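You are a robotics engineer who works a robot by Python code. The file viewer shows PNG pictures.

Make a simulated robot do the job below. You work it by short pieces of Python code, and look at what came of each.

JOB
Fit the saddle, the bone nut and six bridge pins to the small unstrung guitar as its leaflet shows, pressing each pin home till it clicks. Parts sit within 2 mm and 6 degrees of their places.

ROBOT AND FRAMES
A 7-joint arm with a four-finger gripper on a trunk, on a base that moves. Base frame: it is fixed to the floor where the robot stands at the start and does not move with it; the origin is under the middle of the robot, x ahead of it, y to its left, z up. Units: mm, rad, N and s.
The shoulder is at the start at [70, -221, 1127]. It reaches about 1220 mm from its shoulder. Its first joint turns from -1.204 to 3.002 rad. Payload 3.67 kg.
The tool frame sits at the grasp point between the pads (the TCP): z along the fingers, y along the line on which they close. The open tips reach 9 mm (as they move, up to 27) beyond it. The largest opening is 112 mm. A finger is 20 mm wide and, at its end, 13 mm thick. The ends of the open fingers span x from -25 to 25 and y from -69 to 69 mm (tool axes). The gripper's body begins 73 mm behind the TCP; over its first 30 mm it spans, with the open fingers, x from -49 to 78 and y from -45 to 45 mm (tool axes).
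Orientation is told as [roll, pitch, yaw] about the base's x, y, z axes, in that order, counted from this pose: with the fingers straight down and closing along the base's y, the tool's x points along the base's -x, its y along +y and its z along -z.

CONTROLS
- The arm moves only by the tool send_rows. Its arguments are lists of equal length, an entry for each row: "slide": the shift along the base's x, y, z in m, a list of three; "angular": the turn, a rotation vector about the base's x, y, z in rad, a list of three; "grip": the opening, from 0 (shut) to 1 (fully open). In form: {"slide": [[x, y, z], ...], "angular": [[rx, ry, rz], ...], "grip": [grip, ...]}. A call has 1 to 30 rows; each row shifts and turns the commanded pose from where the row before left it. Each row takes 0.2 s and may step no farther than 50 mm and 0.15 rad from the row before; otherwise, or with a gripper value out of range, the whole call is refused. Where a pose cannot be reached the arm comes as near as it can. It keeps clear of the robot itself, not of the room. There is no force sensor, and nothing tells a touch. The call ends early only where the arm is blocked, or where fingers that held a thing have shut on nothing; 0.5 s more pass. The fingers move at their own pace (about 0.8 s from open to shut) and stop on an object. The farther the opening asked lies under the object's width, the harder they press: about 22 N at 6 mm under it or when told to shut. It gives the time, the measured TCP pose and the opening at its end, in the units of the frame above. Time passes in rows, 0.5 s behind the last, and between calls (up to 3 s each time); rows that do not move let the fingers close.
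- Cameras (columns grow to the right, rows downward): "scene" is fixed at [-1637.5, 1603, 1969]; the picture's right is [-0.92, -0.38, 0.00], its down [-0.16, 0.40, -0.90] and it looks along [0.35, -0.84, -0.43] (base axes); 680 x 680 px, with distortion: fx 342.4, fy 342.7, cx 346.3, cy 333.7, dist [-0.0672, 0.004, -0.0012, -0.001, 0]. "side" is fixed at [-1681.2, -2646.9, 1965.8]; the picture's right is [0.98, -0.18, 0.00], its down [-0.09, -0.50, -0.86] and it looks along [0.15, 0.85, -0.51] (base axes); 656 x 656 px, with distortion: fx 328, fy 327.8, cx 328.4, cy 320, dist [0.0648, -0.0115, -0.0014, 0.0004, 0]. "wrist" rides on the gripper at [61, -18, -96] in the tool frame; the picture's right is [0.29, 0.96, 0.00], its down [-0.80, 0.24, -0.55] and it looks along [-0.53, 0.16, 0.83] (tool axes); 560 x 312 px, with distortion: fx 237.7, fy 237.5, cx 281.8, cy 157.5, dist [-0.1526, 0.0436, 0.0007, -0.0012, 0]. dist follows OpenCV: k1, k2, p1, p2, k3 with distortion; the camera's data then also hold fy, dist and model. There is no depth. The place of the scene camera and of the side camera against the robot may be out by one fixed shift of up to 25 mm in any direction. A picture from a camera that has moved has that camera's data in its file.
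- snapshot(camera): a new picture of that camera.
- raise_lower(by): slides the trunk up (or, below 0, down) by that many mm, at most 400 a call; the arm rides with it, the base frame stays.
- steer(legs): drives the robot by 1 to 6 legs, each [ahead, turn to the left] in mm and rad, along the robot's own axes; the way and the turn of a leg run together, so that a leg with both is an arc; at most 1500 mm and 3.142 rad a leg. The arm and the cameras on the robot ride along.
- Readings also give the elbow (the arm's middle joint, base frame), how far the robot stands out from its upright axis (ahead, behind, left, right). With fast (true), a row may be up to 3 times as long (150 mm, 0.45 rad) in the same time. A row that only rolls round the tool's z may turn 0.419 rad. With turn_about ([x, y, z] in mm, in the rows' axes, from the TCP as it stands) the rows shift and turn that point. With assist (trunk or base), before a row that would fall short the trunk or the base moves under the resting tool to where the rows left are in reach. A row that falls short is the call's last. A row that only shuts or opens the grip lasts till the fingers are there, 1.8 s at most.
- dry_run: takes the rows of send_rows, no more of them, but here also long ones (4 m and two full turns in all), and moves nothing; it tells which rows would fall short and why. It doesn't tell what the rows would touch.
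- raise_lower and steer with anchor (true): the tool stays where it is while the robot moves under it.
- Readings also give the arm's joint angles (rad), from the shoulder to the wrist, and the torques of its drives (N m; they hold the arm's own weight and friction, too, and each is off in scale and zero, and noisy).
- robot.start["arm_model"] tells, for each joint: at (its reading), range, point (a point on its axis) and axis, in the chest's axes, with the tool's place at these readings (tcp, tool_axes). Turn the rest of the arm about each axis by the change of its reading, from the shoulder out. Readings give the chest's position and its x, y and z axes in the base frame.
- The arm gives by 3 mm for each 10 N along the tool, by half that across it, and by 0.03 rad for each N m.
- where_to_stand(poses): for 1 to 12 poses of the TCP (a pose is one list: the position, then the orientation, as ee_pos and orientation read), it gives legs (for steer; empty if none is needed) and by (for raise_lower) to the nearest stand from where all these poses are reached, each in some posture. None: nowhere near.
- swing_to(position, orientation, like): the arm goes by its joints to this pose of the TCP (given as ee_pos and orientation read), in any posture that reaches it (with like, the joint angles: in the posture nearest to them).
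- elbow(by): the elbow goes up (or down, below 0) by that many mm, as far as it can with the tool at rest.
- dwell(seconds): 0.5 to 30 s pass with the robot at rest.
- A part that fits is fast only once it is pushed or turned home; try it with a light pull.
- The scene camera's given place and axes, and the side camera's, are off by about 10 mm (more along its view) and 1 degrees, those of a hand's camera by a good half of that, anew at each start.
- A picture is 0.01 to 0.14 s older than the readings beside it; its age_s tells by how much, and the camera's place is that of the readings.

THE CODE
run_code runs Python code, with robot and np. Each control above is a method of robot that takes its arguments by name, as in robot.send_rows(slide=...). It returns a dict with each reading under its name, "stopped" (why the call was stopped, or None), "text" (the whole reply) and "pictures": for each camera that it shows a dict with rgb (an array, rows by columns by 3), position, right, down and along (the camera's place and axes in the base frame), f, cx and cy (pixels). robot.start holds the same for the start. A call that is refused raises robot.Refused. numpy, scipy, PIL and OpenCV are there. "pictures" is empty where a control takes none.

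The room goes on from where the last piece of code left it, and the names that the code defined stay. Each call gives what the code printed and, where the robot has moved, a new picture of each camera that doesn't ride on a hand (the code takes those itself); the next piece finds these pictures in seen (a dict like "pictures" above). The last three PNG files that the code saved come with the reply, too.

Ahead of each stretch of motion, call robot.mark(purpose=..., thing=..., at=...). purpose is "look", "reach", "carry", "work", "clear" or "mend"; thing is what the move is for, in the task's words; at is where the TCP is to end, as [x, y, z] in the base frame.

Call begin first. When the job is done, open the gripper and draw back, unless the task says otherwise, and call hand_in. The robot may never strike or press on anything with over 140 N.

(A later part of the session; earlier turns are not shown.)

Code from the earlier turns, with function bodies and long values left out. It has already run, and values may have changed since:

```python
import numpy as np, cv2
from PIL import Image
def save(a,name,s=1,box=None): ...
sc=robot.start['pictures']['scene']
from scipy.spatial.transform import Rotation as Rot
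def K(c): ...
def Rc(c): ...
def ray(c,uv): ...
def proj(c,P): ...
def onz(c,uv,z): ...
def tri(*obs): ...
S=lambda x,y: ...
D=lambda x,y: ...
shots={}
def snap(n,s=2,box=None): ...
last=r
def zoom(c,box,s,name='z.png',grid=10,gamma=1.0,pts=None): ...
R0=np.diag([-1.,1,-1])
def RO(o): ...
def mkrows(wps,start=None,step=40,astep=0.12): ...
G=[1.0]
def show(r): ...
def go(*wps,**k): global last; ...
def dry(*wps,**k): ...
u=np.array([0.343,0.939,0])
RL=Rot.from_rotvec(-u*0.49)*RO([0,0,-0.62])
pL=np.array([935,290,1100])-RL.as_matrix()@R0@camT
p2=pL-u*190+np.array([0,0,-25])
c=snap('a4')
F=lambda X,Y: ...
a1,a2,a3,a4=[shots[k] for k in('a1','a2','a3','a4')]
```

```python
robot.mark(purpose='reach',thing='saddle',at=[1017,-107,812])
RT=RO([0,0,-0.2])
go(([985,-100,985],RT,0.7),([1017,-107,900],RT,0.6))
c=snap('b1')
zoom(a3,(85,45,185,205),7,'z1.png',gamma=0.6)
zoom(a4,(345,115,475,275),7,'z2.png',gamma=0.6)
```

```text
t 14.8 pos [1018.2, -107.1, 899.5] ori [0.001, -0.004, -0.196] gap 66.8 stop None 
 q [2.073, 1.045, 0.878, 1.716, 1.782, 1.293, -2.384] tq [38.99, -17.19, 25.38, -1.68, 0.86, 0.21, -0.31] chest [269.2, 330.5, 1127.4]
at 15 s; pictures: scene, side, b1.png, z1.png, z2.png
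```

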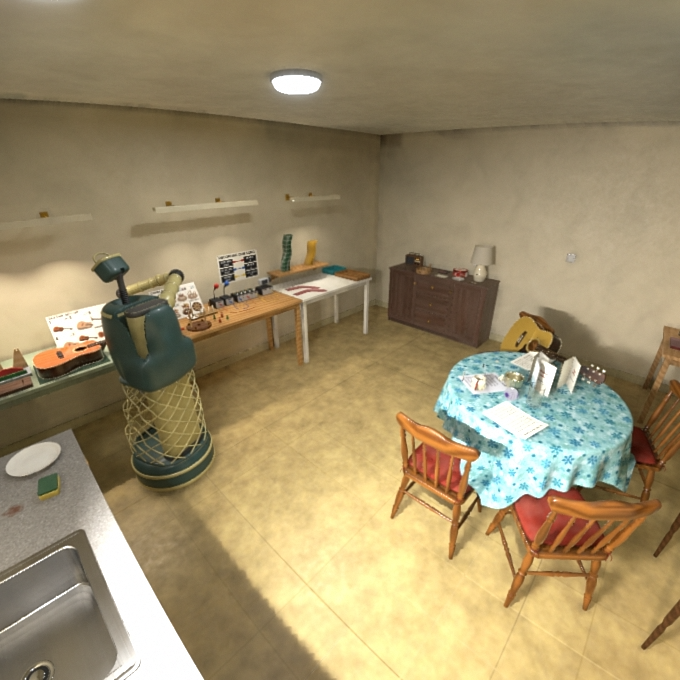

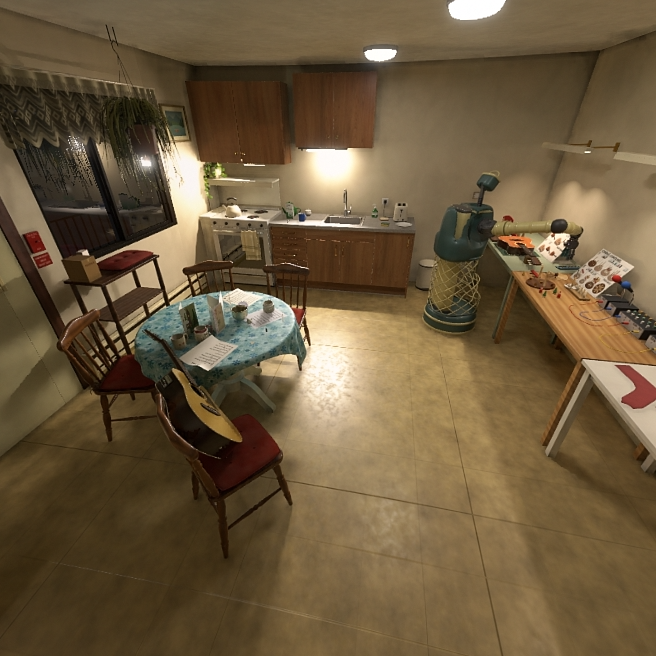

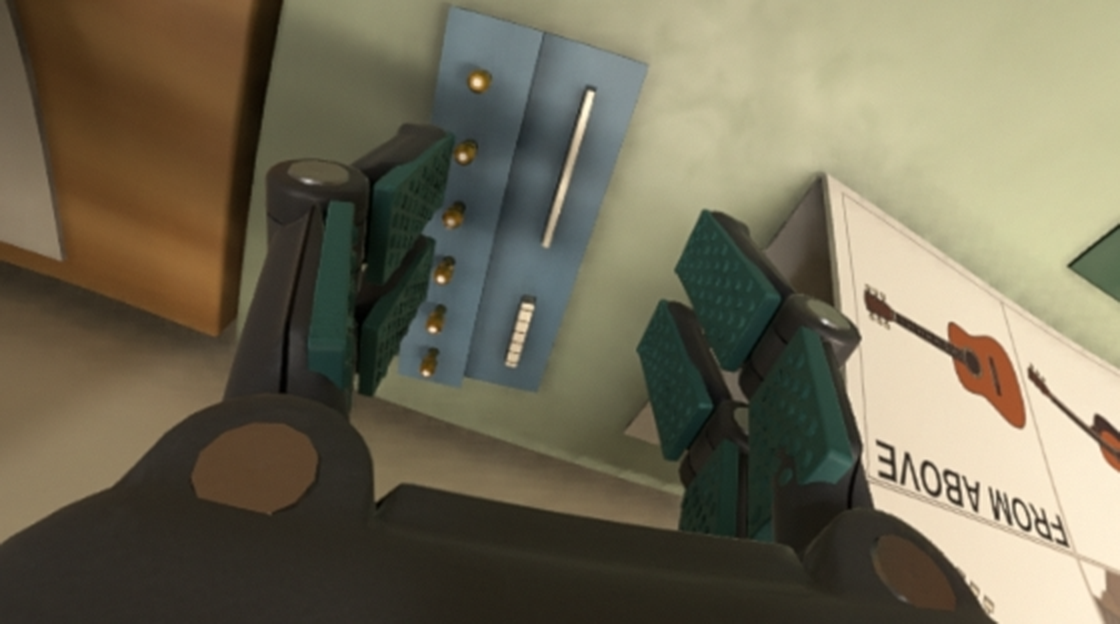

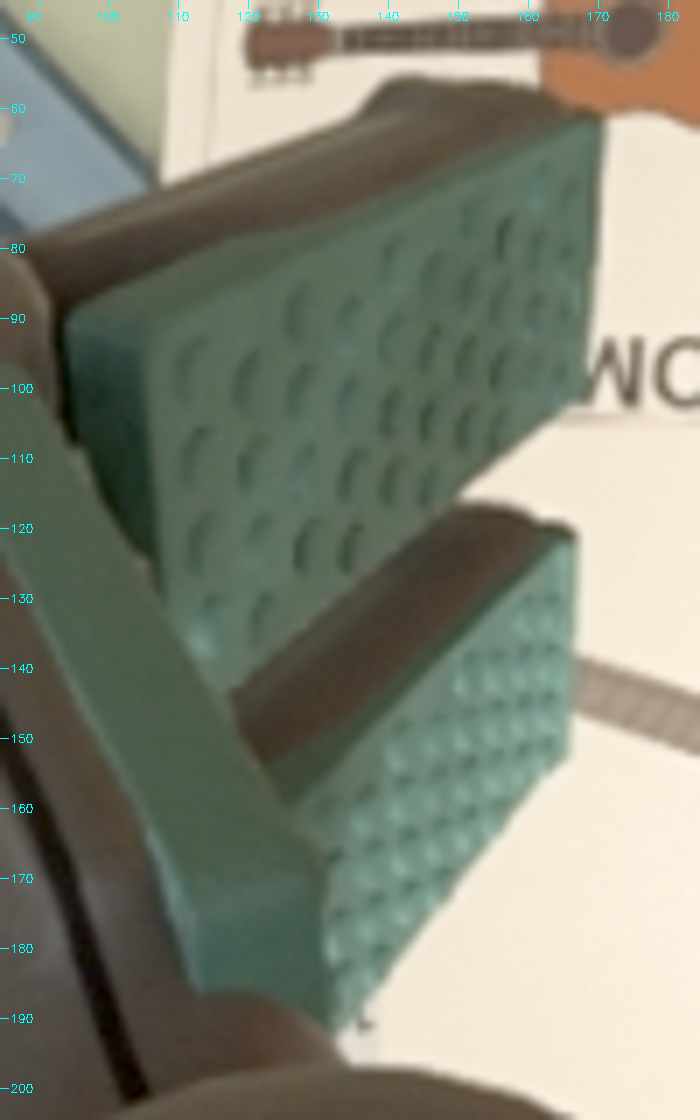

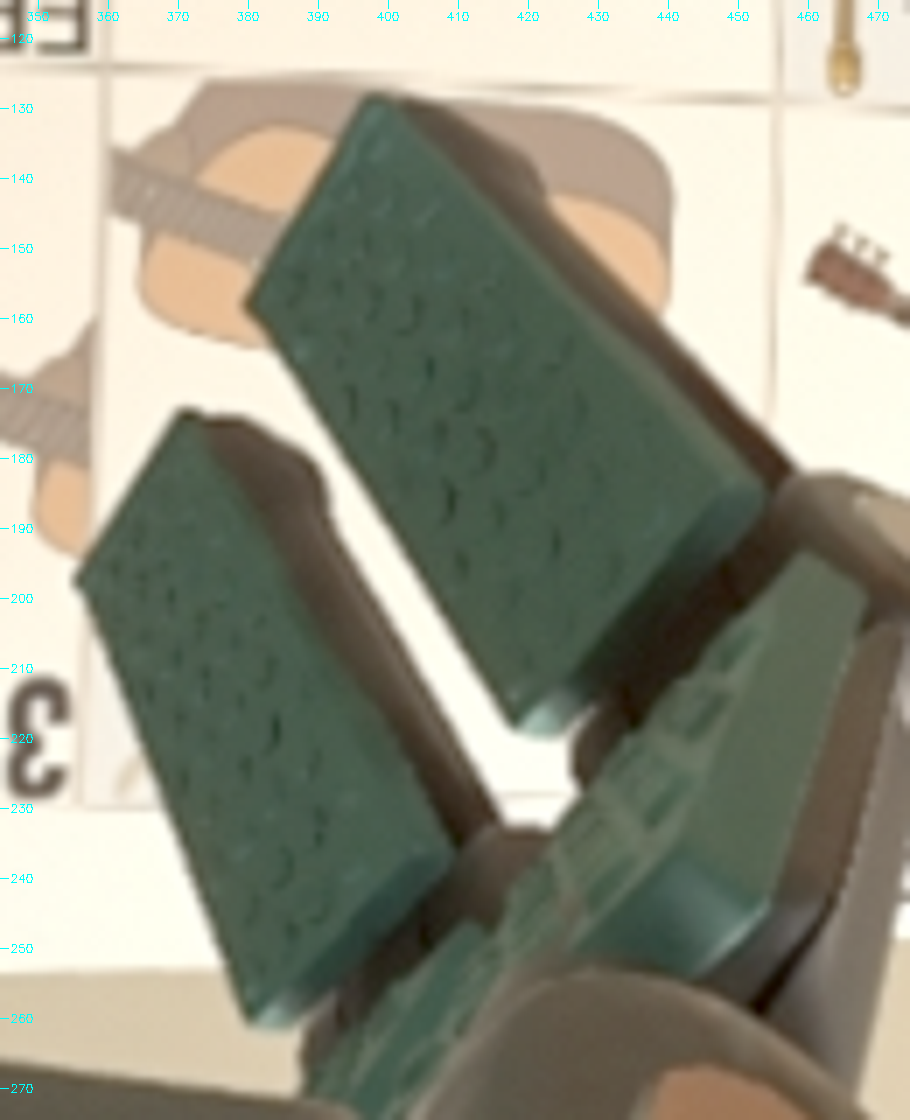

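```python
b1=shots['b1']
def Rtool(c): return RO(c['ori']).as_matrix()@R0
Ts=[];Rs=[]
for k,c in shots.items():
    Ts.append(Rtool(c).T@(c['position']-c['ee']));Rs.append(Rtool(c).T@Rc(c))
print(np.array(Ts))
T0=np.mean(Ts,0);RC0=Rot.from_matrix(np.array(Rs)).mean().as_matrix();print(T0,np.round(RC0,4).tolist())
def toolcam(T,R):
    d=dict(b1);d.update(position=T,right=R[:,0],down=R[:,1],along=R[:,2]);return d
tc=toolcam(T0,RC0)
tipsO=np.array([(171,61.5),(168.3,101.5),(167,120.5),(165.7,152.3),(396.8,128.3),(379.6,157.7),(370.5,173),(355,197.5)])
for p in tipsO: print(onz(tc,p,9))
zoom(b1,(170,50,240,205),7,'z1.png',gamma=0.6)
zoom(b1,(310,95,400,235),7,'z2.png',gamma=0.6)
zoom(b1,(195,0,330,200),6,'z3.png')
```

```text
[[ 62.12 -17.07 -96.4 ]
 [ 60.45 -19.44 -95.52]
 [ 61.86 -18.44 -95.06]
 [ 62.   -18.41 -95.28]
 [ 60.3  -18.78 -95.56]]
[ 61.35 -18.43 -95.56] [[0.2888, -0.7966, -0.5311], [0.9574, 0.2408, 0.1594], [0.0009, -0.5545, 0.8322]]
[ 28.89 -59.14   9.  ]
[  9.66 -59.11   9.  ]
[ -0.69 -59.27   9.  ]
[-20.25 -59.34   9.  ]
[28.56 52.28  9.  ]
[ 9.9  52.52  9.  ]
[-0.93 52.71  9.  ]
[-20.49  52.7    9.  ]
at 15 s; pictures: z1.png, z2.png, z3.png
```

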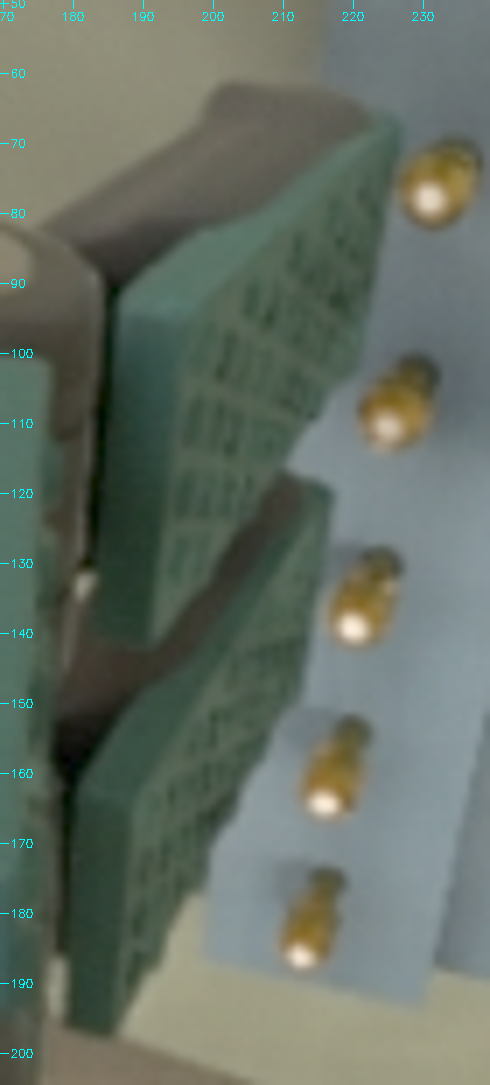

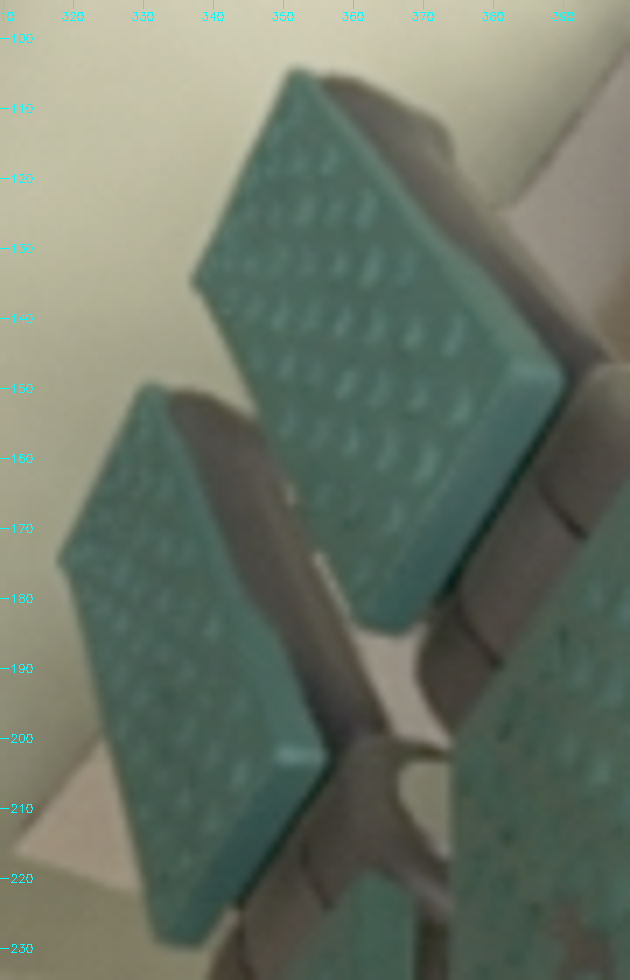

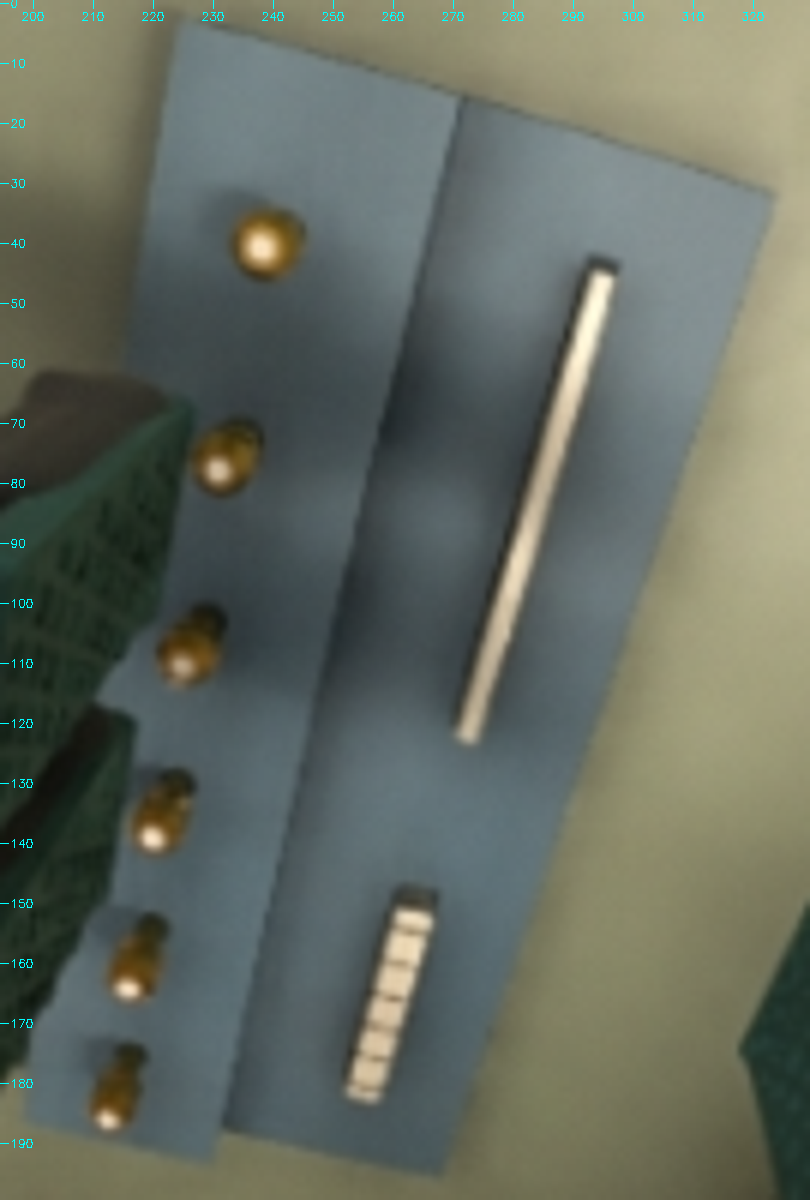

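```python
r=robot.snapshot(camera='wrist');print(r.keys(),r['pictures']['wrist']['position'],b1['position'])
print([np.round(Rot.from_matrix(RC0.T@R).as_rotvec()*1000,1) for R in Rs])
am=robot.start['arm_model']
def fk(q):
    P=np.array(am['tcp'],float);R=np.array(am['tool_axes'],float).T
    for i in range(6,-1,-1):
        ax=np.array(am['axis'][i]);ax=ax/np.linalg.norm(ax)
        M=Rot.from_rotvec(ax*(q[i]-am['at'][i])).as_matrix();p=np.array(am['point'][i])
        P=p+M@(P-p);R=M@R
    Rch=RO([0,0,0.007]).as_matrix()
    return Rch@P+[269.6,332.1,1127.4],Rot.from_matrix(Rch@R@R0).as_euler('xyz')
qs={'a1':[2.061, 0.066, 1.475, 1.894, 2.023, 1.37, -1.384],'a2':[1.939, 0.22, 1.286, 1.656, 1.923, 1.349, -1.421],'a3':[2.169, 0.545, 1.068, 1.937, 1.491, 1.29, -1.161],'a4':[2.251, 0.927, 0.958, 2.171, 1.372, 1.297, -1.297],'b1':[2.073, 1.045, 0.878, 1.716, 1.782, 1.293, -2.384]}
for k,q in qs.items():
    c=shots[k];c['q']=q;p,o=fk(q);Rt=Rc(c)@RC0.T
    print(k,p,np.round(o*1000,1),'| ee',c['ee']-p,np.round((c['ori']-o)*1000,1),'| cam',c['position']-Rt@T0-p,np.round((Rot.from_matrix(Rt@R0).as_euler('xyz')-o)*1000,1))
print(last['text'])
```

```text
dict_keys(['stopped', 'text', 'taken', 'pictures']) [ 955.  -113.8  994.8] [ 955.  -113.8  994.8]
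[array([0.9, 0.7, 2.2]), array([ 0.6, -0.7,  0.9]), array([-0.1, -0.5, -0.8]), array([-2. , -0.3, -0.2]), array([ 0.7,  0.8, -2.2])]
a1 [ 743.62  587.44 1068.17] [-0.4 -0.7  7.1] | ee [ 0.48 -0.34 -1.47] [ 0.4  0.7 -0.1] | cam [-0.4   1.06 -0.69] [ 1.9  2.  -1.6]
a2 [960.94 489.25 990.59] [   3.7    3.3 -368.6] | ee [-0.64  1.65  0.31] [ 1.3 -0.3  1.6] | cam [-0.23  0.31  0.2 ] [1.1 0.3 0.4]
a3 [1029.64  254.24 1045.52] [ 143.9 -470.3 -662.5] | ee [ 0.96  0.86 -0.22] [0.1 0.3 1.5] | cam [ 0.81  1.   -0.89] [-0.8 -0.1  1.9]
a4 [ 963.03   78.04 1021.28] [ 138.4 -469.3 -655.9] | ee [0.57 0.26 0.02] [-0.4  1.3  2.9] | cam [ 0.34  0.52 -0.32] [ 0.1 -0.7  2.6]
b1 [1017.91 -105.67  900.16] [  -0.3   -4.  -194.6] | ee [ 0.29 -1.43 -0.66] [ 1.3 -0.  -1.4] | cam [ 1.17 -1.91 -0.69] [0.5 0.4 0.9]
time_s: 14.8
ee_pos: [1018.2, -107.1, 899.5]
orientation: [0.001, -0.004, -0.196]
finger_gap: 66.8
joint angles: [2.073, 1.045, 0.878, 1.716, 1.782, 1.293, -2.384]
joint torques: [38.99, -17.19, 25.38, -1.68, 0.86, 0.21, -0.31]
elbow: [606.1, -322.9, 1244.5]
joints allow a turn about the tool's z of: [5.934, -0.524]
trunk travel left (down, up): [-575.0, 265.0]
robot x, y, heading: [270.9, 331.2, 0.007]
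stands out: [805.0, 280.0, 300.0, 752.0]
chest position: [269.2, 330.5, 1127.4]
chest axes: [[1.0, 0.0082, -0.0001], [-0.0082, 1.0, 0.0008], [0.0001, -0.0008, 1.0]]
at 15 s; pictures: none, as the robot has not moved
```

```python
from scipy.optimize import least_squares
def pose_est(c):
    p,o=fk(c['q']);Rt=Rc(c)@RC0.T
    R=Rot.from_matrix(np.array([RO(o).as_matrix()@R0,Rt,Rtool(c)])).mean(weights=[2,1,1]).as_matrix()
    return (p+np.array([.3,.2,-.4])+c['ee']+c['position']-R@T0)/3,R
def snap(n,s=2,box=None):
    r=robot.snapshot(camera='wrist');c=r['pictures']['wrist'];shots[n]=c
    ims=[c['rgb'].astype(float)]+[robot.snapshot(camera='wrist')['pictures']['wrist']['rgb'].astype(float) for i in range(2)]
    c['diff']=float(np.abs(ims[0]-ims[-1]).mean())
    c['rgb']=np.mean(ims,0).round().astype(np.uint8)
    c['ee']=np.array(last['ee_pos']);c['ori']=np.array(last['orientation']);c['gap']=last['finger_gap'];c['q']=last['joint angles']
    c['P'],c['R']=pose_est(c)
    if s: save(c['rgb'],n+'.png',s,box)
    return c
for c in shots.values(): c['P'],c['R']=pose_est(c)
obs={}
def add(n,**k): obs.setdefault(n,{}).update(k)
add('sadF',a3=F(1427,741),a4=F(1122,721),b1=(272.3,123))
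add('sadN',a3=F(1554,858),a4=F(1192,840),b1=(295,44.8))
add('pin0',a3=F(1636,817),a4=F(1277,790),b1=(238.7,40.3))
add('trayc',a3=F(1543,910),a4=F(1166,889),b1=(323.9,32))
add('leafBR',a3=F(1340,914),a4=F(938,896),b1=(412.7,86.5))
add('h0',a1=(197.6,176),a2=(303.7,58.5));add('h5',a1=(182.9,197.1),a2=(284.6,117.2))
add('h2',a1=(191.4,184.8),a2=(295.6,83.4));add('h3',a1=(188.6,189.1),a2=(291.8,95.1))
add('nutF',a4=F(1063,626),b1=(254.8,182.8));add('nutN',a4=F(1093,675),b1=(263.7,151))
add('pin5',a4=F(1133,597),b1=(212.9,184));add('pin4',a4=F(1157,627),b1=(216.4,162.3))
add('trayf',a4=F(1018,617),b1=(268.5,195.6));add('blk',a4=F(1329,845),b1=(224.3,2))
tipobs={'open':(112.2,tipsO),'g67':(66.8,np.array([(226.8,66.5),(220.8,102.3),(217.3,119.5),(212.5,149),(351.5,104.2),(336.8,134.5),(330,149.3),(317.7,174.3)]))}
def tipmodel(g,z,xo,xi): return np.array([(x,s*g/2,z) for s in(-1,1) for x in(xo,xi,-xi,-xo)])
def wcam(c,P=None,R=None,T=None,RCm=None):
    P=c['P'] if P is None else P;R=c['R'] if R is None else R;T=TC if T is None else T;RCm=RC if RCm is None else RCm
    d=toolcam(P+R@T,R@RCm);d['rgb']=c['rgb'];return d
TC,RC=T0.copy(),RC0.copy()
def BA(verbose=True):
    global TC,RC,PT,TZ,tc,XO
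    names=[n for n in obs if len(obs[n])>1];sh=sorted({k for n in names for k in obs[n]});tk=list(tipobs)
    P0=[tri(*[(wcam(shots[k]),uv) for k,uv in obs[n].items()])[0] for n in names]
    x0=np.r_[np.zeros(6),24.7,5.3,0,[9 if k=='open' else 25 for k in tk],np.zeros(6*len(sh)),np.ravel(P0)]
    i1=9+len(tk);i2=i1+6*len(sh)
    def res(x,det=False):
        T=T0+x[:3];R=RC0@Rot.from_rotvec(x[3:6]).as_matrix();t=toolcam(T,R)
        out=[x[:3]/5,x[3:6]/0.01,[(x[6]-24.8)/.3,(x[6]+x[7]-30)/.4,x[8]/.5,(x[9]-9)/.5]];d={}
        for j,k in enumerate(tk):
            g,uv=tipobs[k];m=~np.isnan(uv[:,0]);e=(proj(t,tipmodel(g+x[8],x[9+j],x[6],x[7]))-uv)[m];out.append(e.ravel()/.5);d[k]=e
        Ps=x[i2:].reshape(-1,3)
        for j,k in enumerate(sh):
            dp=x[i1+6*j:i1+6*j+6];c=shots[k];out+=[dp[:3]/.45,dp[3:]/.001]
            wc=wcam(c,c['P']+dp[:3],Rot.from_rotvec(dp[3:]).as_matrix()@c['R'],T,R)
            idx=[i for i,n in enumerate(names) if k in obs[n]]
            e=proj(wc,Ps[idx])-np.array([obs[names[i]][k] for i in idx]);out.append(e.ravel()/.5)
            if det: d[k]=e;c['Pb']=c['P']+dp[:3];c['Rb']=Rot.from_rotvec(dp[3:]).as_matrix()@c['R']
        return d if det else np.concatenate(out)
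    s=least_squares(res,x0,loss='soft_l1',f_scale=2,x_scale='jac');x=s.x
    TC=T0+x[:3];RC=RC0@Rot.from_rotvec(x[3:6]).as_matrix();tc=toolcam(TC,RC);XO=x[6:9]
    PT=dict(zip(names,x[i2:].reshape(-1,3)));TZ=dict(zip(tk,x[9:i1]));d=res(x,True)
    sdv=np.sqrt(np.diag(np.linalg.inv(s.jac.T@s.jac)))
    print('dT',x[:3],sdv[:3],'dR mrad',x[3:6]*1000,sdv[3:6]*1000,'xo',XO,{k:round(v,2) for k,v in TZ.items()})
    print({k:round(float(np.sqrt((e**2).mean())),2) for k,e in d.items()})
    if verbose:
        for i,n in enumerate(names):
            if verbose is True or n.startswith(verbose): print(n,PT[n],sdv[i2+3*i:i2+3*i+3])
def bcam(k): c=shots[k];return wcam(c,c.get('Pb'),c.get('Rb'))
BA()
```

```text
dT [-3.8   3.61 -0.59] [0.53 0.35 0.65] dR mrad [-0.96 -2.38 -1.3 ] [3.84 2.74 1.47] xo [24.76  5.27  0.29] {'open': np.float64(9.04), 'g67': np.float64(23.47)}
{'open': 0.34, 'g67': 0.27, 'a1': 0.04, 'a2': 0.02, 'a3': 0.43, 'a4': 0.26, 'b1': 0.27}
sadF [1053.77 -110.53  797.65] [0.85 0.68 1.69]
sadN [985.   -98.01 796.26] [0.68 0.62 1.46]
pin0 [ 982.57 -139.49  813.58] [0.68 0.68 1.69]
trayc [973.86 -75.63 787.57] [0.73 0.66 1.4 ]
leafBR [1007.62   15.62  786.37] [0.74 0.8  1.09]
h0 [941.76 512.47 876.8 ] [0.89 0.63 2.46]
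h5 [994.62 492.43 878.09] [1.62 0.65 3.27]
h2 [962.9  504.46 877.31] [1.1  0.63 2.76]
h3 [973.45 500.52 877.59] [1.25 0.63 2.92]
nutF [1126.72 -123.99  797.95] [1.73 0.82 2.38]
nutN [1085.97 -116.61  797.07] [1.34 0.74 2.22]
pin5 [1118.17 -164.83  815.28] [1.94 1.08 2.56]
pin4 [1090.5  -159.46  815.87] [1.62 1.   2.45]
trayf [1149.92 -107.93  791.37] [1.87 0.83 2.4 ]
blk [ 958.34 -153.57  796.96] [0.7  0.79 1.89]
at 15 s; pictures: none, as the robot has not moved
```

```python
def cur(c): return c['P'].copy(),Rot.from_matrix(c['R']@R0)
CMD=list(cur(b1))
def go(*wps,**k):
    global last
    rows=mkrows(wps,start=(CMD[0],CMD[1],G[0]),**k)
    r=robot.send_rows(**rows);last=r;G[0]=rows['grip'][-1]
    CMD[0]=np.array(wps[-1][0],float)
    for w_ in wps:
        if w_[1] is not None: CMD[1]=w_[1]
    show(r);p,o=fk(r['joint angles']);print(' fk-cmd',p-CMD[0],np.round((RO(o)*CMD[1].inv()).as_rotvec()*1000,1),'ee-cmd',np.array(r['ee_pos'])-CMD[0]);return r
RT=RO([0,0,-0.182])
go(([1019.4,-104.3,842],RT,0.18,20))
c=snap('b2',3);print(c['diff'],c['P'])
```

```text
t 16.0 pos [1017.3, -103.7, 841.1] ori [0.0, -0.001, -0.187] gap 19.9 stop None 
 q [1.99, 1.037, 0.873, 1.709, 1.742, 1.216, -2.377] tq [40.61, -12.6, 24.81, -0.57, 0.99, 0.1, -0.22] chest [269.2, 331.4, 1127.9]
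 fk-cmd [-1.37  0.13  1.2 ] [ 0.9 -4.2 -7.6] ee-cmd [-2.1  0.6 -0.9]
3.1457875457875457 [1018.16 -103.64  842.24]
at 16 s; pictures: scene, side, b2.png
```

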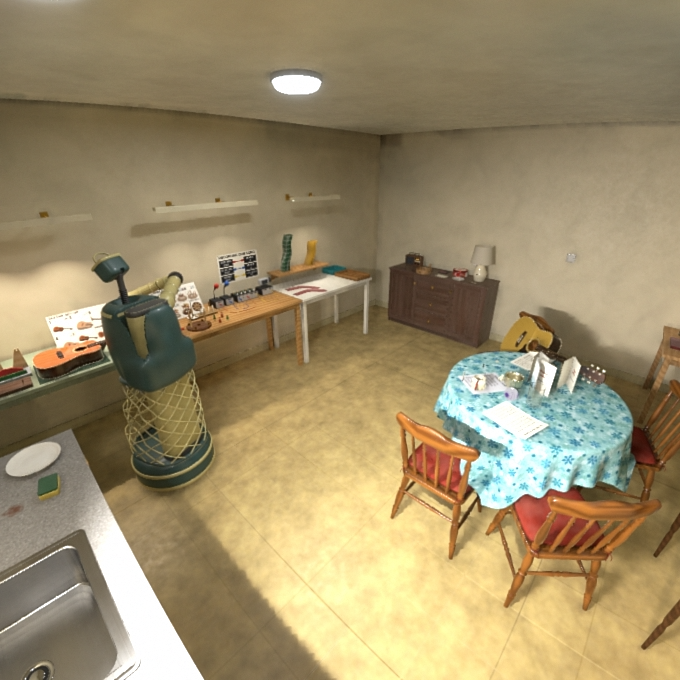

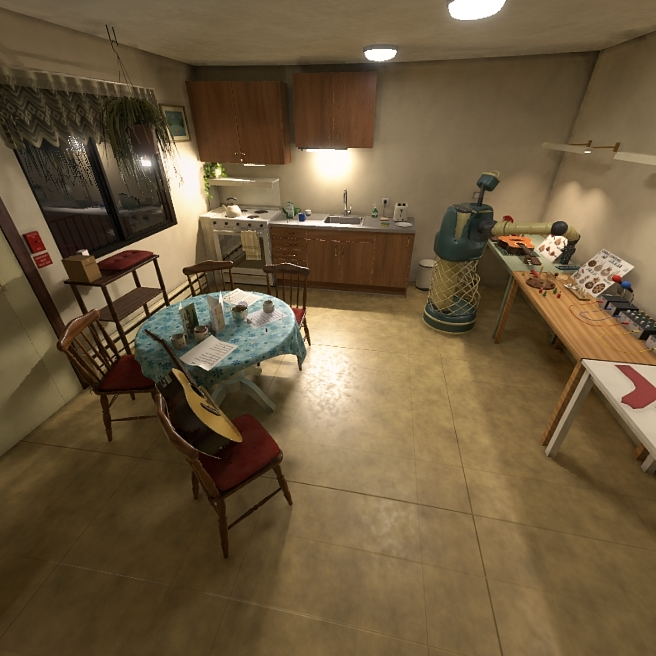

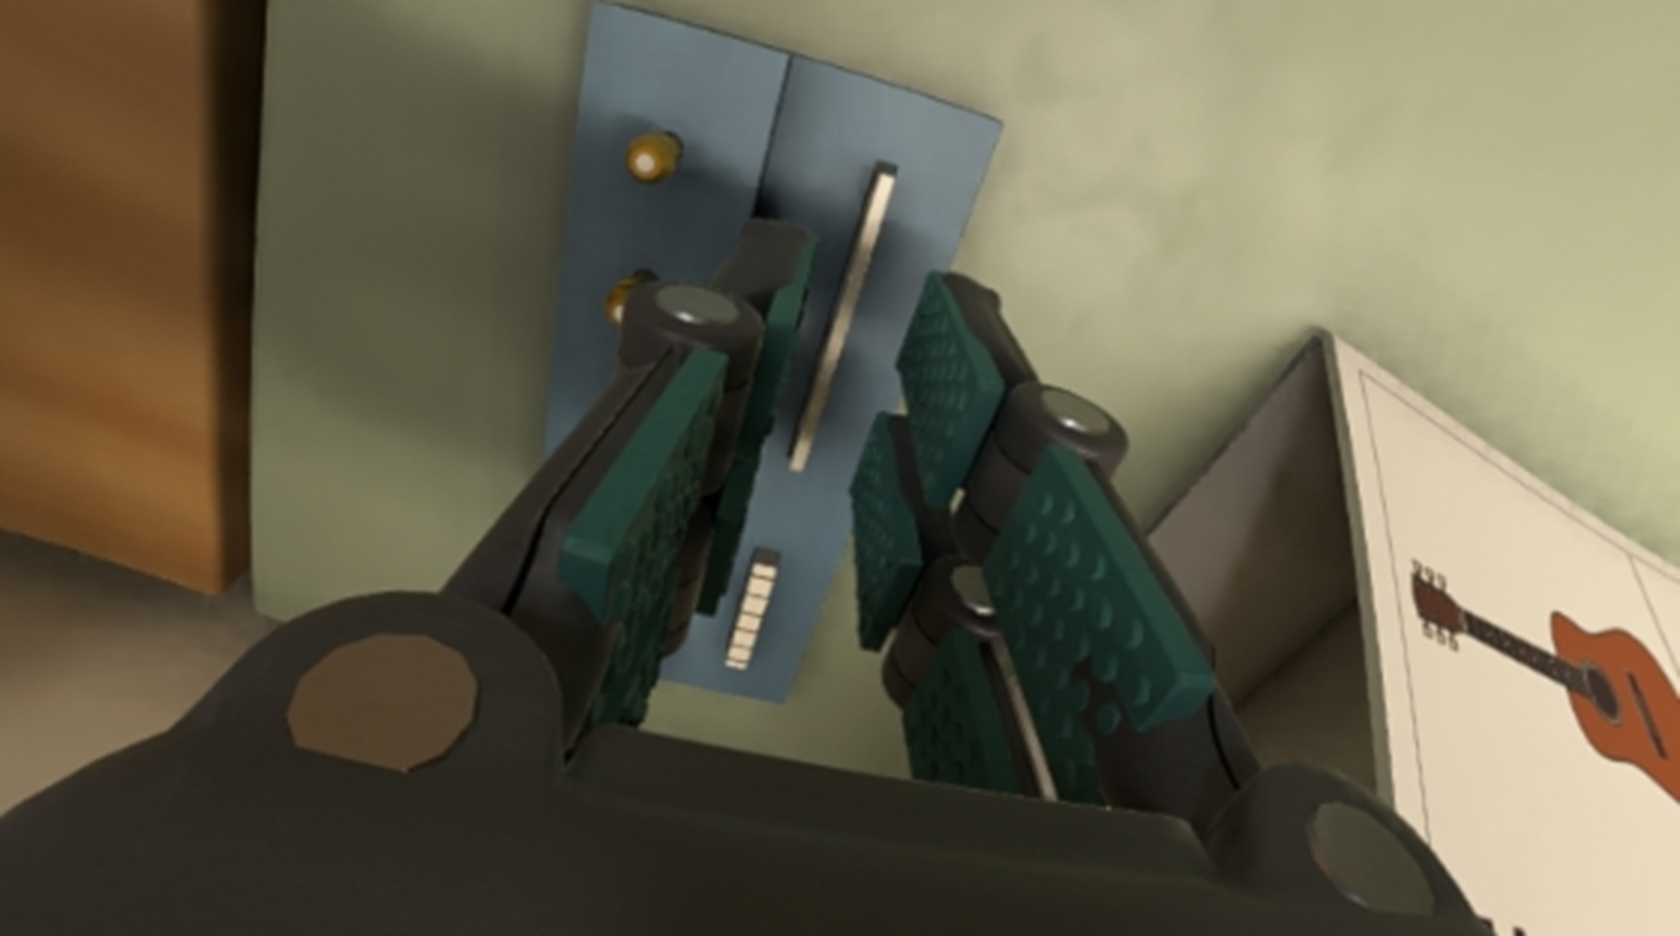

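```python
b2=shots['b2']
zoom(b2,(195,0,340,100),8,'z1.png',gamma=0.7)
zoom(b2,(230,70,330,240),7,'z2.png',gamma=0.7)
zoom(a3,(0,0,110,85),10,'z3.png',gamma=0.8)
```

```text
at 16 s; pictures: z1.png, z2.png, z3.png
```

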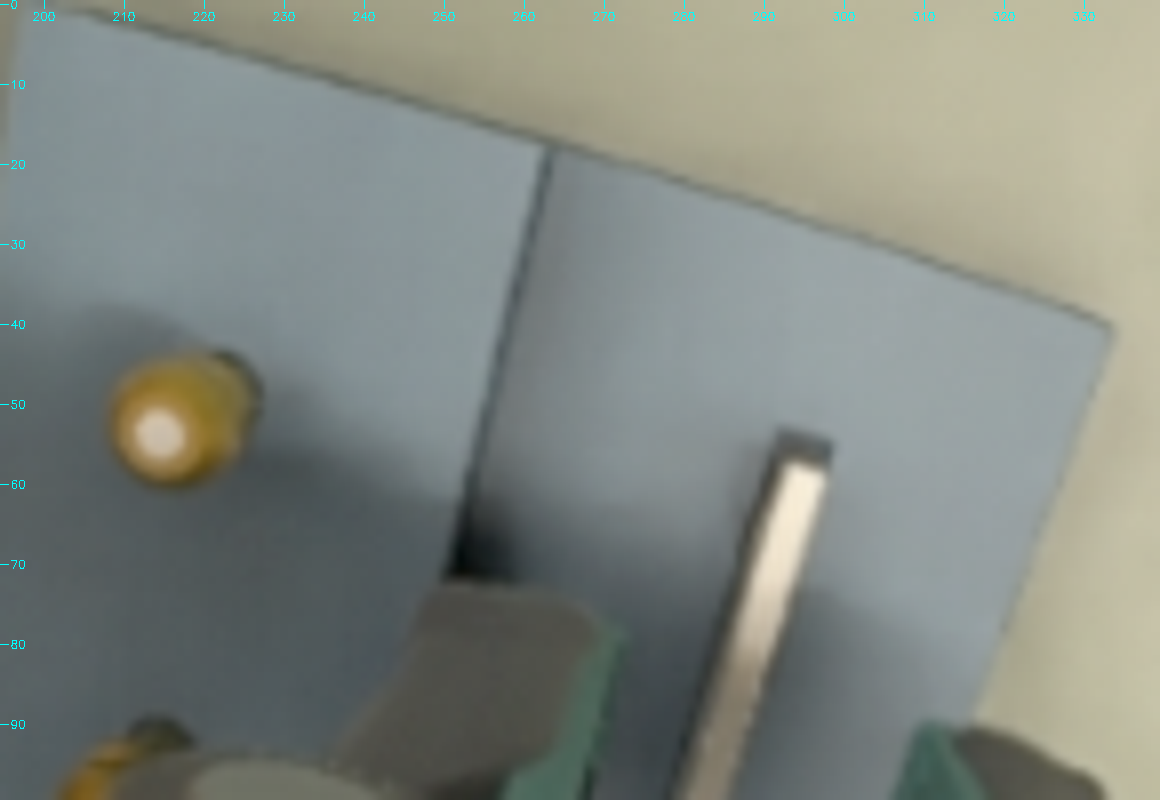

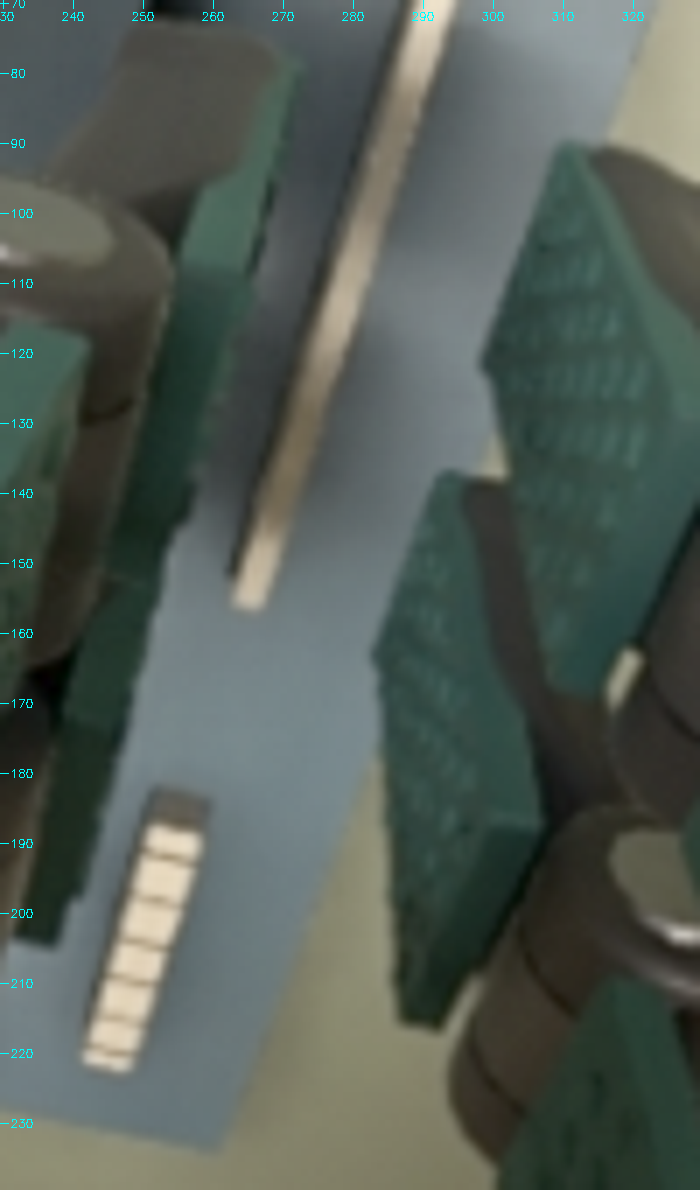

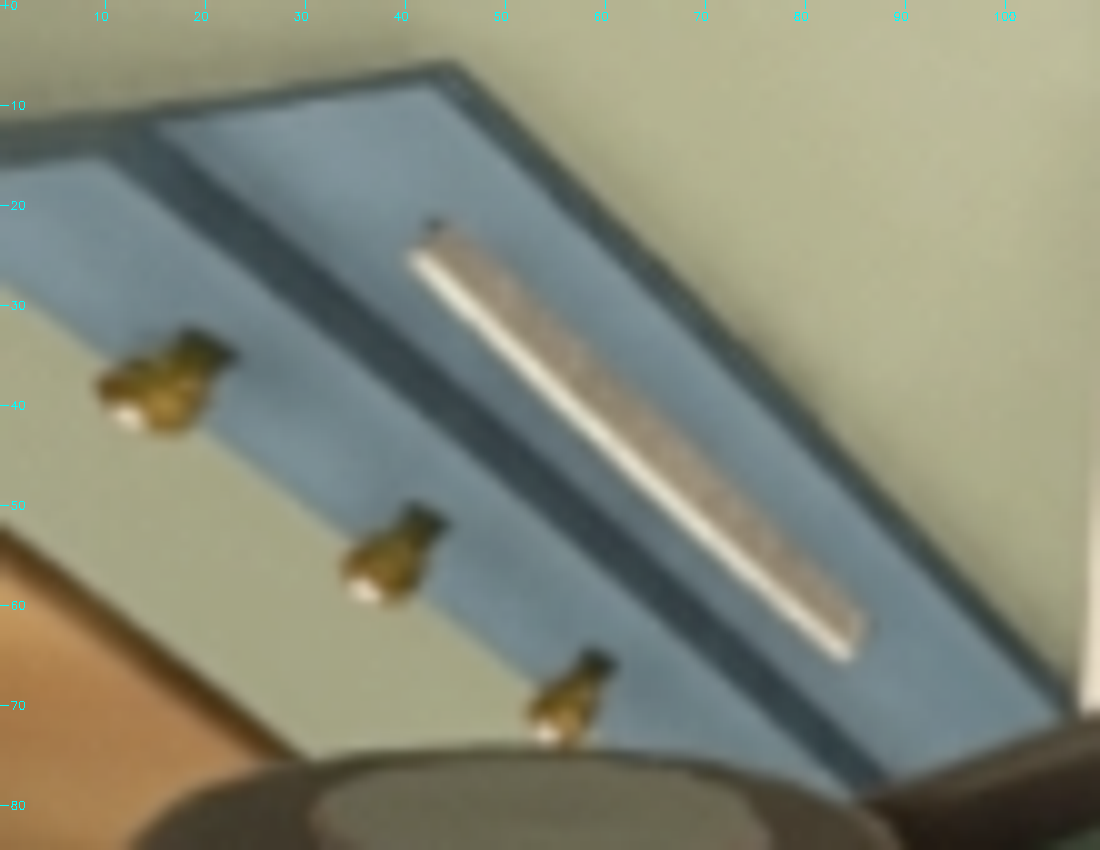

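```python
zoom(a4,(110,5,225,120),9,'z1.png',gamma=0.8)
ims=[]
for c,(X,Y) in [(a3,(1010,340)),(a4,(885,280)),(a3,(685,648)),(a4,(272,577)),(a3,(895,505)),(a4,(765,445)),(a3,(582,795)),(a4,(670,742))]:
    x,y=map(int,F(X,Y));ims.append(cv2.resize(c['rgb'][y-18:y+18,x-18:x+18][::-1,::-1],None,fx=9,fy=9,interpolation=cv2.INTER_CUBIC))
Image.fromarray(np.vstack([np.hstack(ims[:4]),np.hstack(ims[4:])])).save('z2.png')
```

```text
at 16 s; pictures: z1.png, z2.png
```

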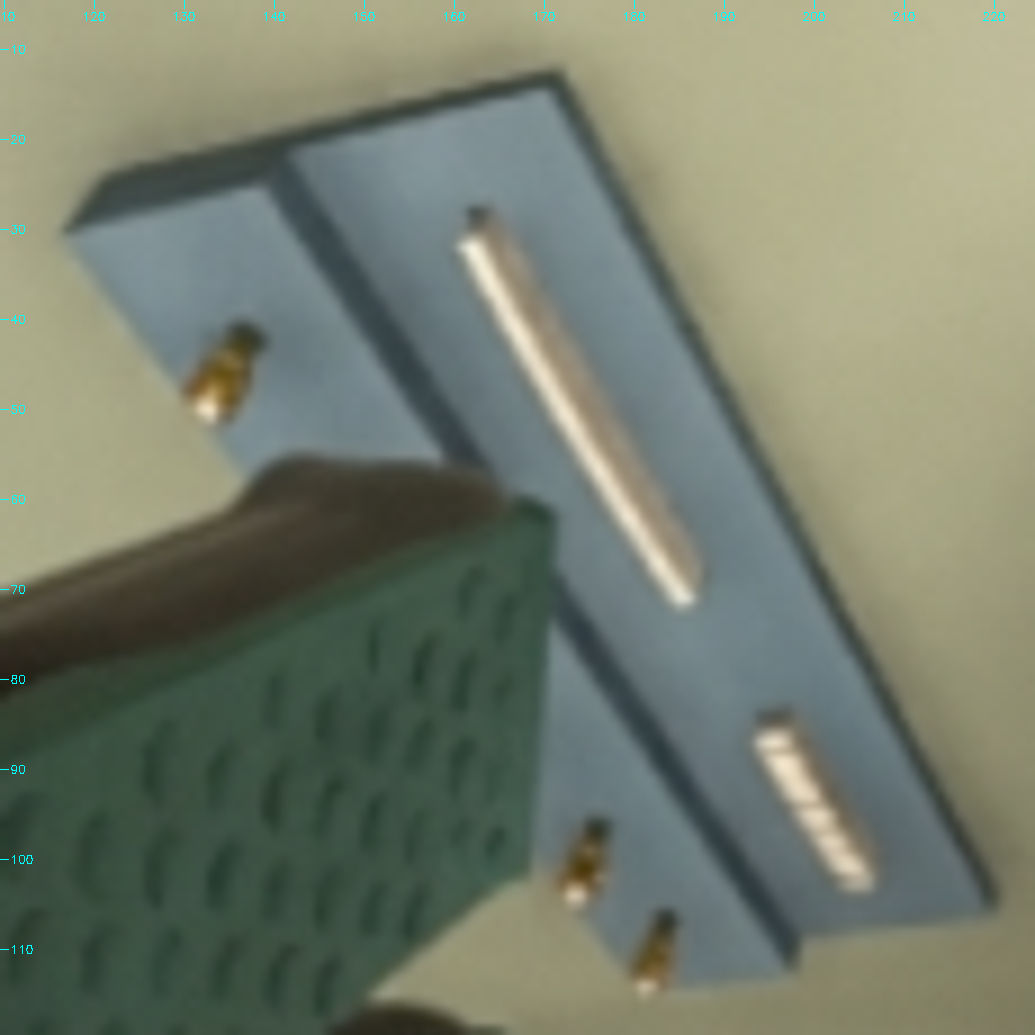

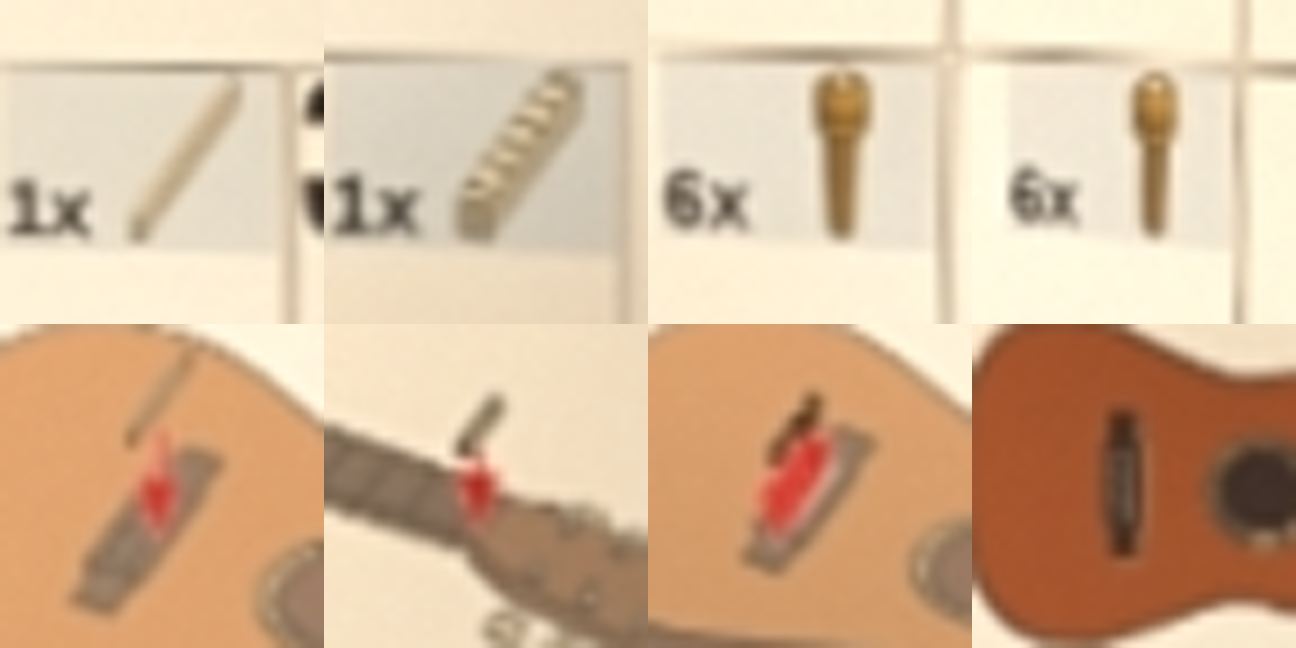

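```python
add('sadF',a3=(84.7,65.3),a4=(185.6,71.7),b1=(272.3,123.2),b2=(264.8,156.6))
add('sadN',a3=(41.2,24.7),a4=(161.3,31.0),b1=(295,44.8),b2=(295.3,57.4))
obs.pop('pin0');obs.pop('pin4');obs.pop('pin5')
add('dot0',a3=(12.4,41.2),a4=(132.6,50.0),b1=(238.1,40.7),b2=(214.5,53.7))
add('dot1',a3=(36.3,58.6),b1=(230.8,77.9));add('dot2',a3=(54.4,72.8),b1=(224.9,110.5));add('dot3',b1=(219.9,139.1))
add('dot4',a4=(173.3,104.0),b1=(215.9,164.3));add('dot5',a4=(181.3,114.1),b1=(212.5,186.1))
add('trayc',a3=(43,8.0),a4=(170.4,14.4),b1=(323.9,32),b2=(333.9,40.6))
add('trayf',a4=(219.3,105.9),b1=(268.5,195.6),b2=(260.8,234.2))
add('blk',a4=(116.6,30.3),b1=(224.3,2),b2=(198,-0.7))
add('blk2',a3=(10,15.0),a4=(139,25.1),b1=(271.2,15.7),b2=(262.8,18.0))
add('blk3',a4=(197.6,112.7),b1=(230,193.5))
add('nutF',a4=(205.2,103.2),b1=(254.8,183),b2=(244.5,222.3));add('nutN',a4=(194.9,85.6),b1=(263.7,150.7),b2=(254.9,187.6))
add('leafBR',b2=(440.3,109.5))
nan=np.nan
tipobs['g20']=(19.9,np.array([(272.7,78),(nan,nan),(nan,nan),(nan,nan),(309.8,89.7),(298.3,121),(292.7,136.6),(282.7,162.8)]))
BA()
B2=bcam('b2');A3=bcam('a3');A4=bcam('a4')
print(onz(B2,(295.5,53.5),789))
def hgt(c,uv,xy):
    o,d=ray(c,uv);t=(np.array(xy[:2])-o[:2])@d[:2]/(d[:2]@d[:2]);return o+t*d
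print(hgt(A3,(44.3,21.3),PT['sadN']+[0,1.8,0]),hgt(A4,(163.2,27.5),PT['sadN']),hgt(A3,(86.6,61.7),PT['sadF']+[0,1.8,0]),hgt(B2,(255.7,182.4),PT['nutN']),hgt(A4,(171.8,12.2),PT['trayc']))
```

```text
dT [-4.42  3.19 -1.3 ] [0.43 0.27 0.57] dR mrad [4.96 1.77 0.34] [3.06 2.14 1.31] xo [24.75  5.27  0.6 ] {'open': np.float64(8.96), 'g67': np.float64(23.62), 'g20': np.float64(26.96)}
{'open': 0.29, 'g67': 0.28, 'g20': 0.18, 'a1': 0.03, 'a2': 0.02, 'a3': 0.19, 'a4': 0.2, 'b1': 0.31, 'b2': 0.24}
sadF [1054.92 -110.27  794.95] [0.72 0.46 1.34]
sadN [984.2  -97.49 794.04] [0.48 0.42 1.19]
trayc [972.58 -75.06 786.83] [0.49 0.45 1.09]
leafBR [1007.15   16.17  783.87] [0.57 0.63 0.94]
h0 [941.46 512.99 874.58] [0.87 0.59 2.29]
h5 [995.4  492.71 874.66] [1.57 0.64 3.  ]
h2 [962.97 504.9  874.63] [1.08 0.6  2.55]
h3 [973.74 500.92 874.67] [1.22 0.61 2.69]
nutF [1128.16 -123.92  794.94] [1.53 0.57 1.82]
nutN [1086.33 -116.32  793.81] [1.18 0.5  1.74]
trayf [1149.53 -108.05  789.98] [1.64 0.6  1.83]
blk [ 957.79 -153.16  795.92] [0.48 0.65 1.7 ]
dot0 [ 982.4  -139.45  815.39] [0.47 0.5  1.34]
dot1 [1009.97 -144.62  815.12] [0.59 0.62 1.54]
dot2 [1037.31 -149.63  815.14] [0.72 0.67 1.58]
dot4 [1091.31 -159.43  816.39] [1.5  0.91 2.14]
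dot5 [1118.91 -164.61  816.06] [1.8  1.   2.23]
blk2 [ 964.44 -117.84  796.53] [0.47 0.43 1.27]
blk3 [1143.53 -150.82  798.16] [1.94 0.93 2.33]
[982.66 -97.17 789.  ]
[983.99 -95.72 786.88] [983.99 -97.6  786.19] [1054.4  -108.62  787.38] [1086.34 -116.22  787.4 ] [972.58 -75.06 781.58]
at 16 s; pictures: none, as the robot has not moved
```

```python
def rebase(c):
    CMD[0]=c.get('Pb',c['P']).copy();CMD[1]=Rot.from_matrix(c.get('Rb',c['R'])@R0)
print(b2['Pb'],b2['P'],Rot.from_matrix(b2['Rb']@R0).as_euler('xyz')*1000)
rebase(b2)
sadC=(PT['sadF']+PT['sadN'])/2
RT=RO([0,0,-0.181])
go((CMD[0]+[0.3,0,-10],RT,0.12,5),([sadC[0],sadC[1],816.0],RT,0.12,8))
c=snap('b3',3);print(c['P'])
zoom(c,(170,0,350,180),6,'z1.png',gamma=0.7,pts=proj(wcam(c),[PT[k] for k in('sadF','sadN','trayc','dot0','blk2')]))
```

```text
[1018.27 -103.78  842.76] [1018.16 -103.64  842.24] [   1.19   -2.35 -187.96]
t 18.2 pos [1019.6, -103.1, 816.2] ori [0.003, 0.001, -0.178] gap 13.1 stop None 
 q [1.953, 1.023, 0.862, 1.695, 1.731, 1.176, -2.386] tq [39.51, -13.13, 25.25, -2.34, 1.04, 0.09, -0.35] chest [269.4, 331.2, 1127.9]
 fk-cmd [ 0.19  0.33 -0.61] [ 0.1 -1.6  2.2] ee-cmd [0.04 0.78 0.2 ]
[1019.82 -103.53  815.53]
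at 18 s; pictures: scene, side, b3.png, z1.png
```

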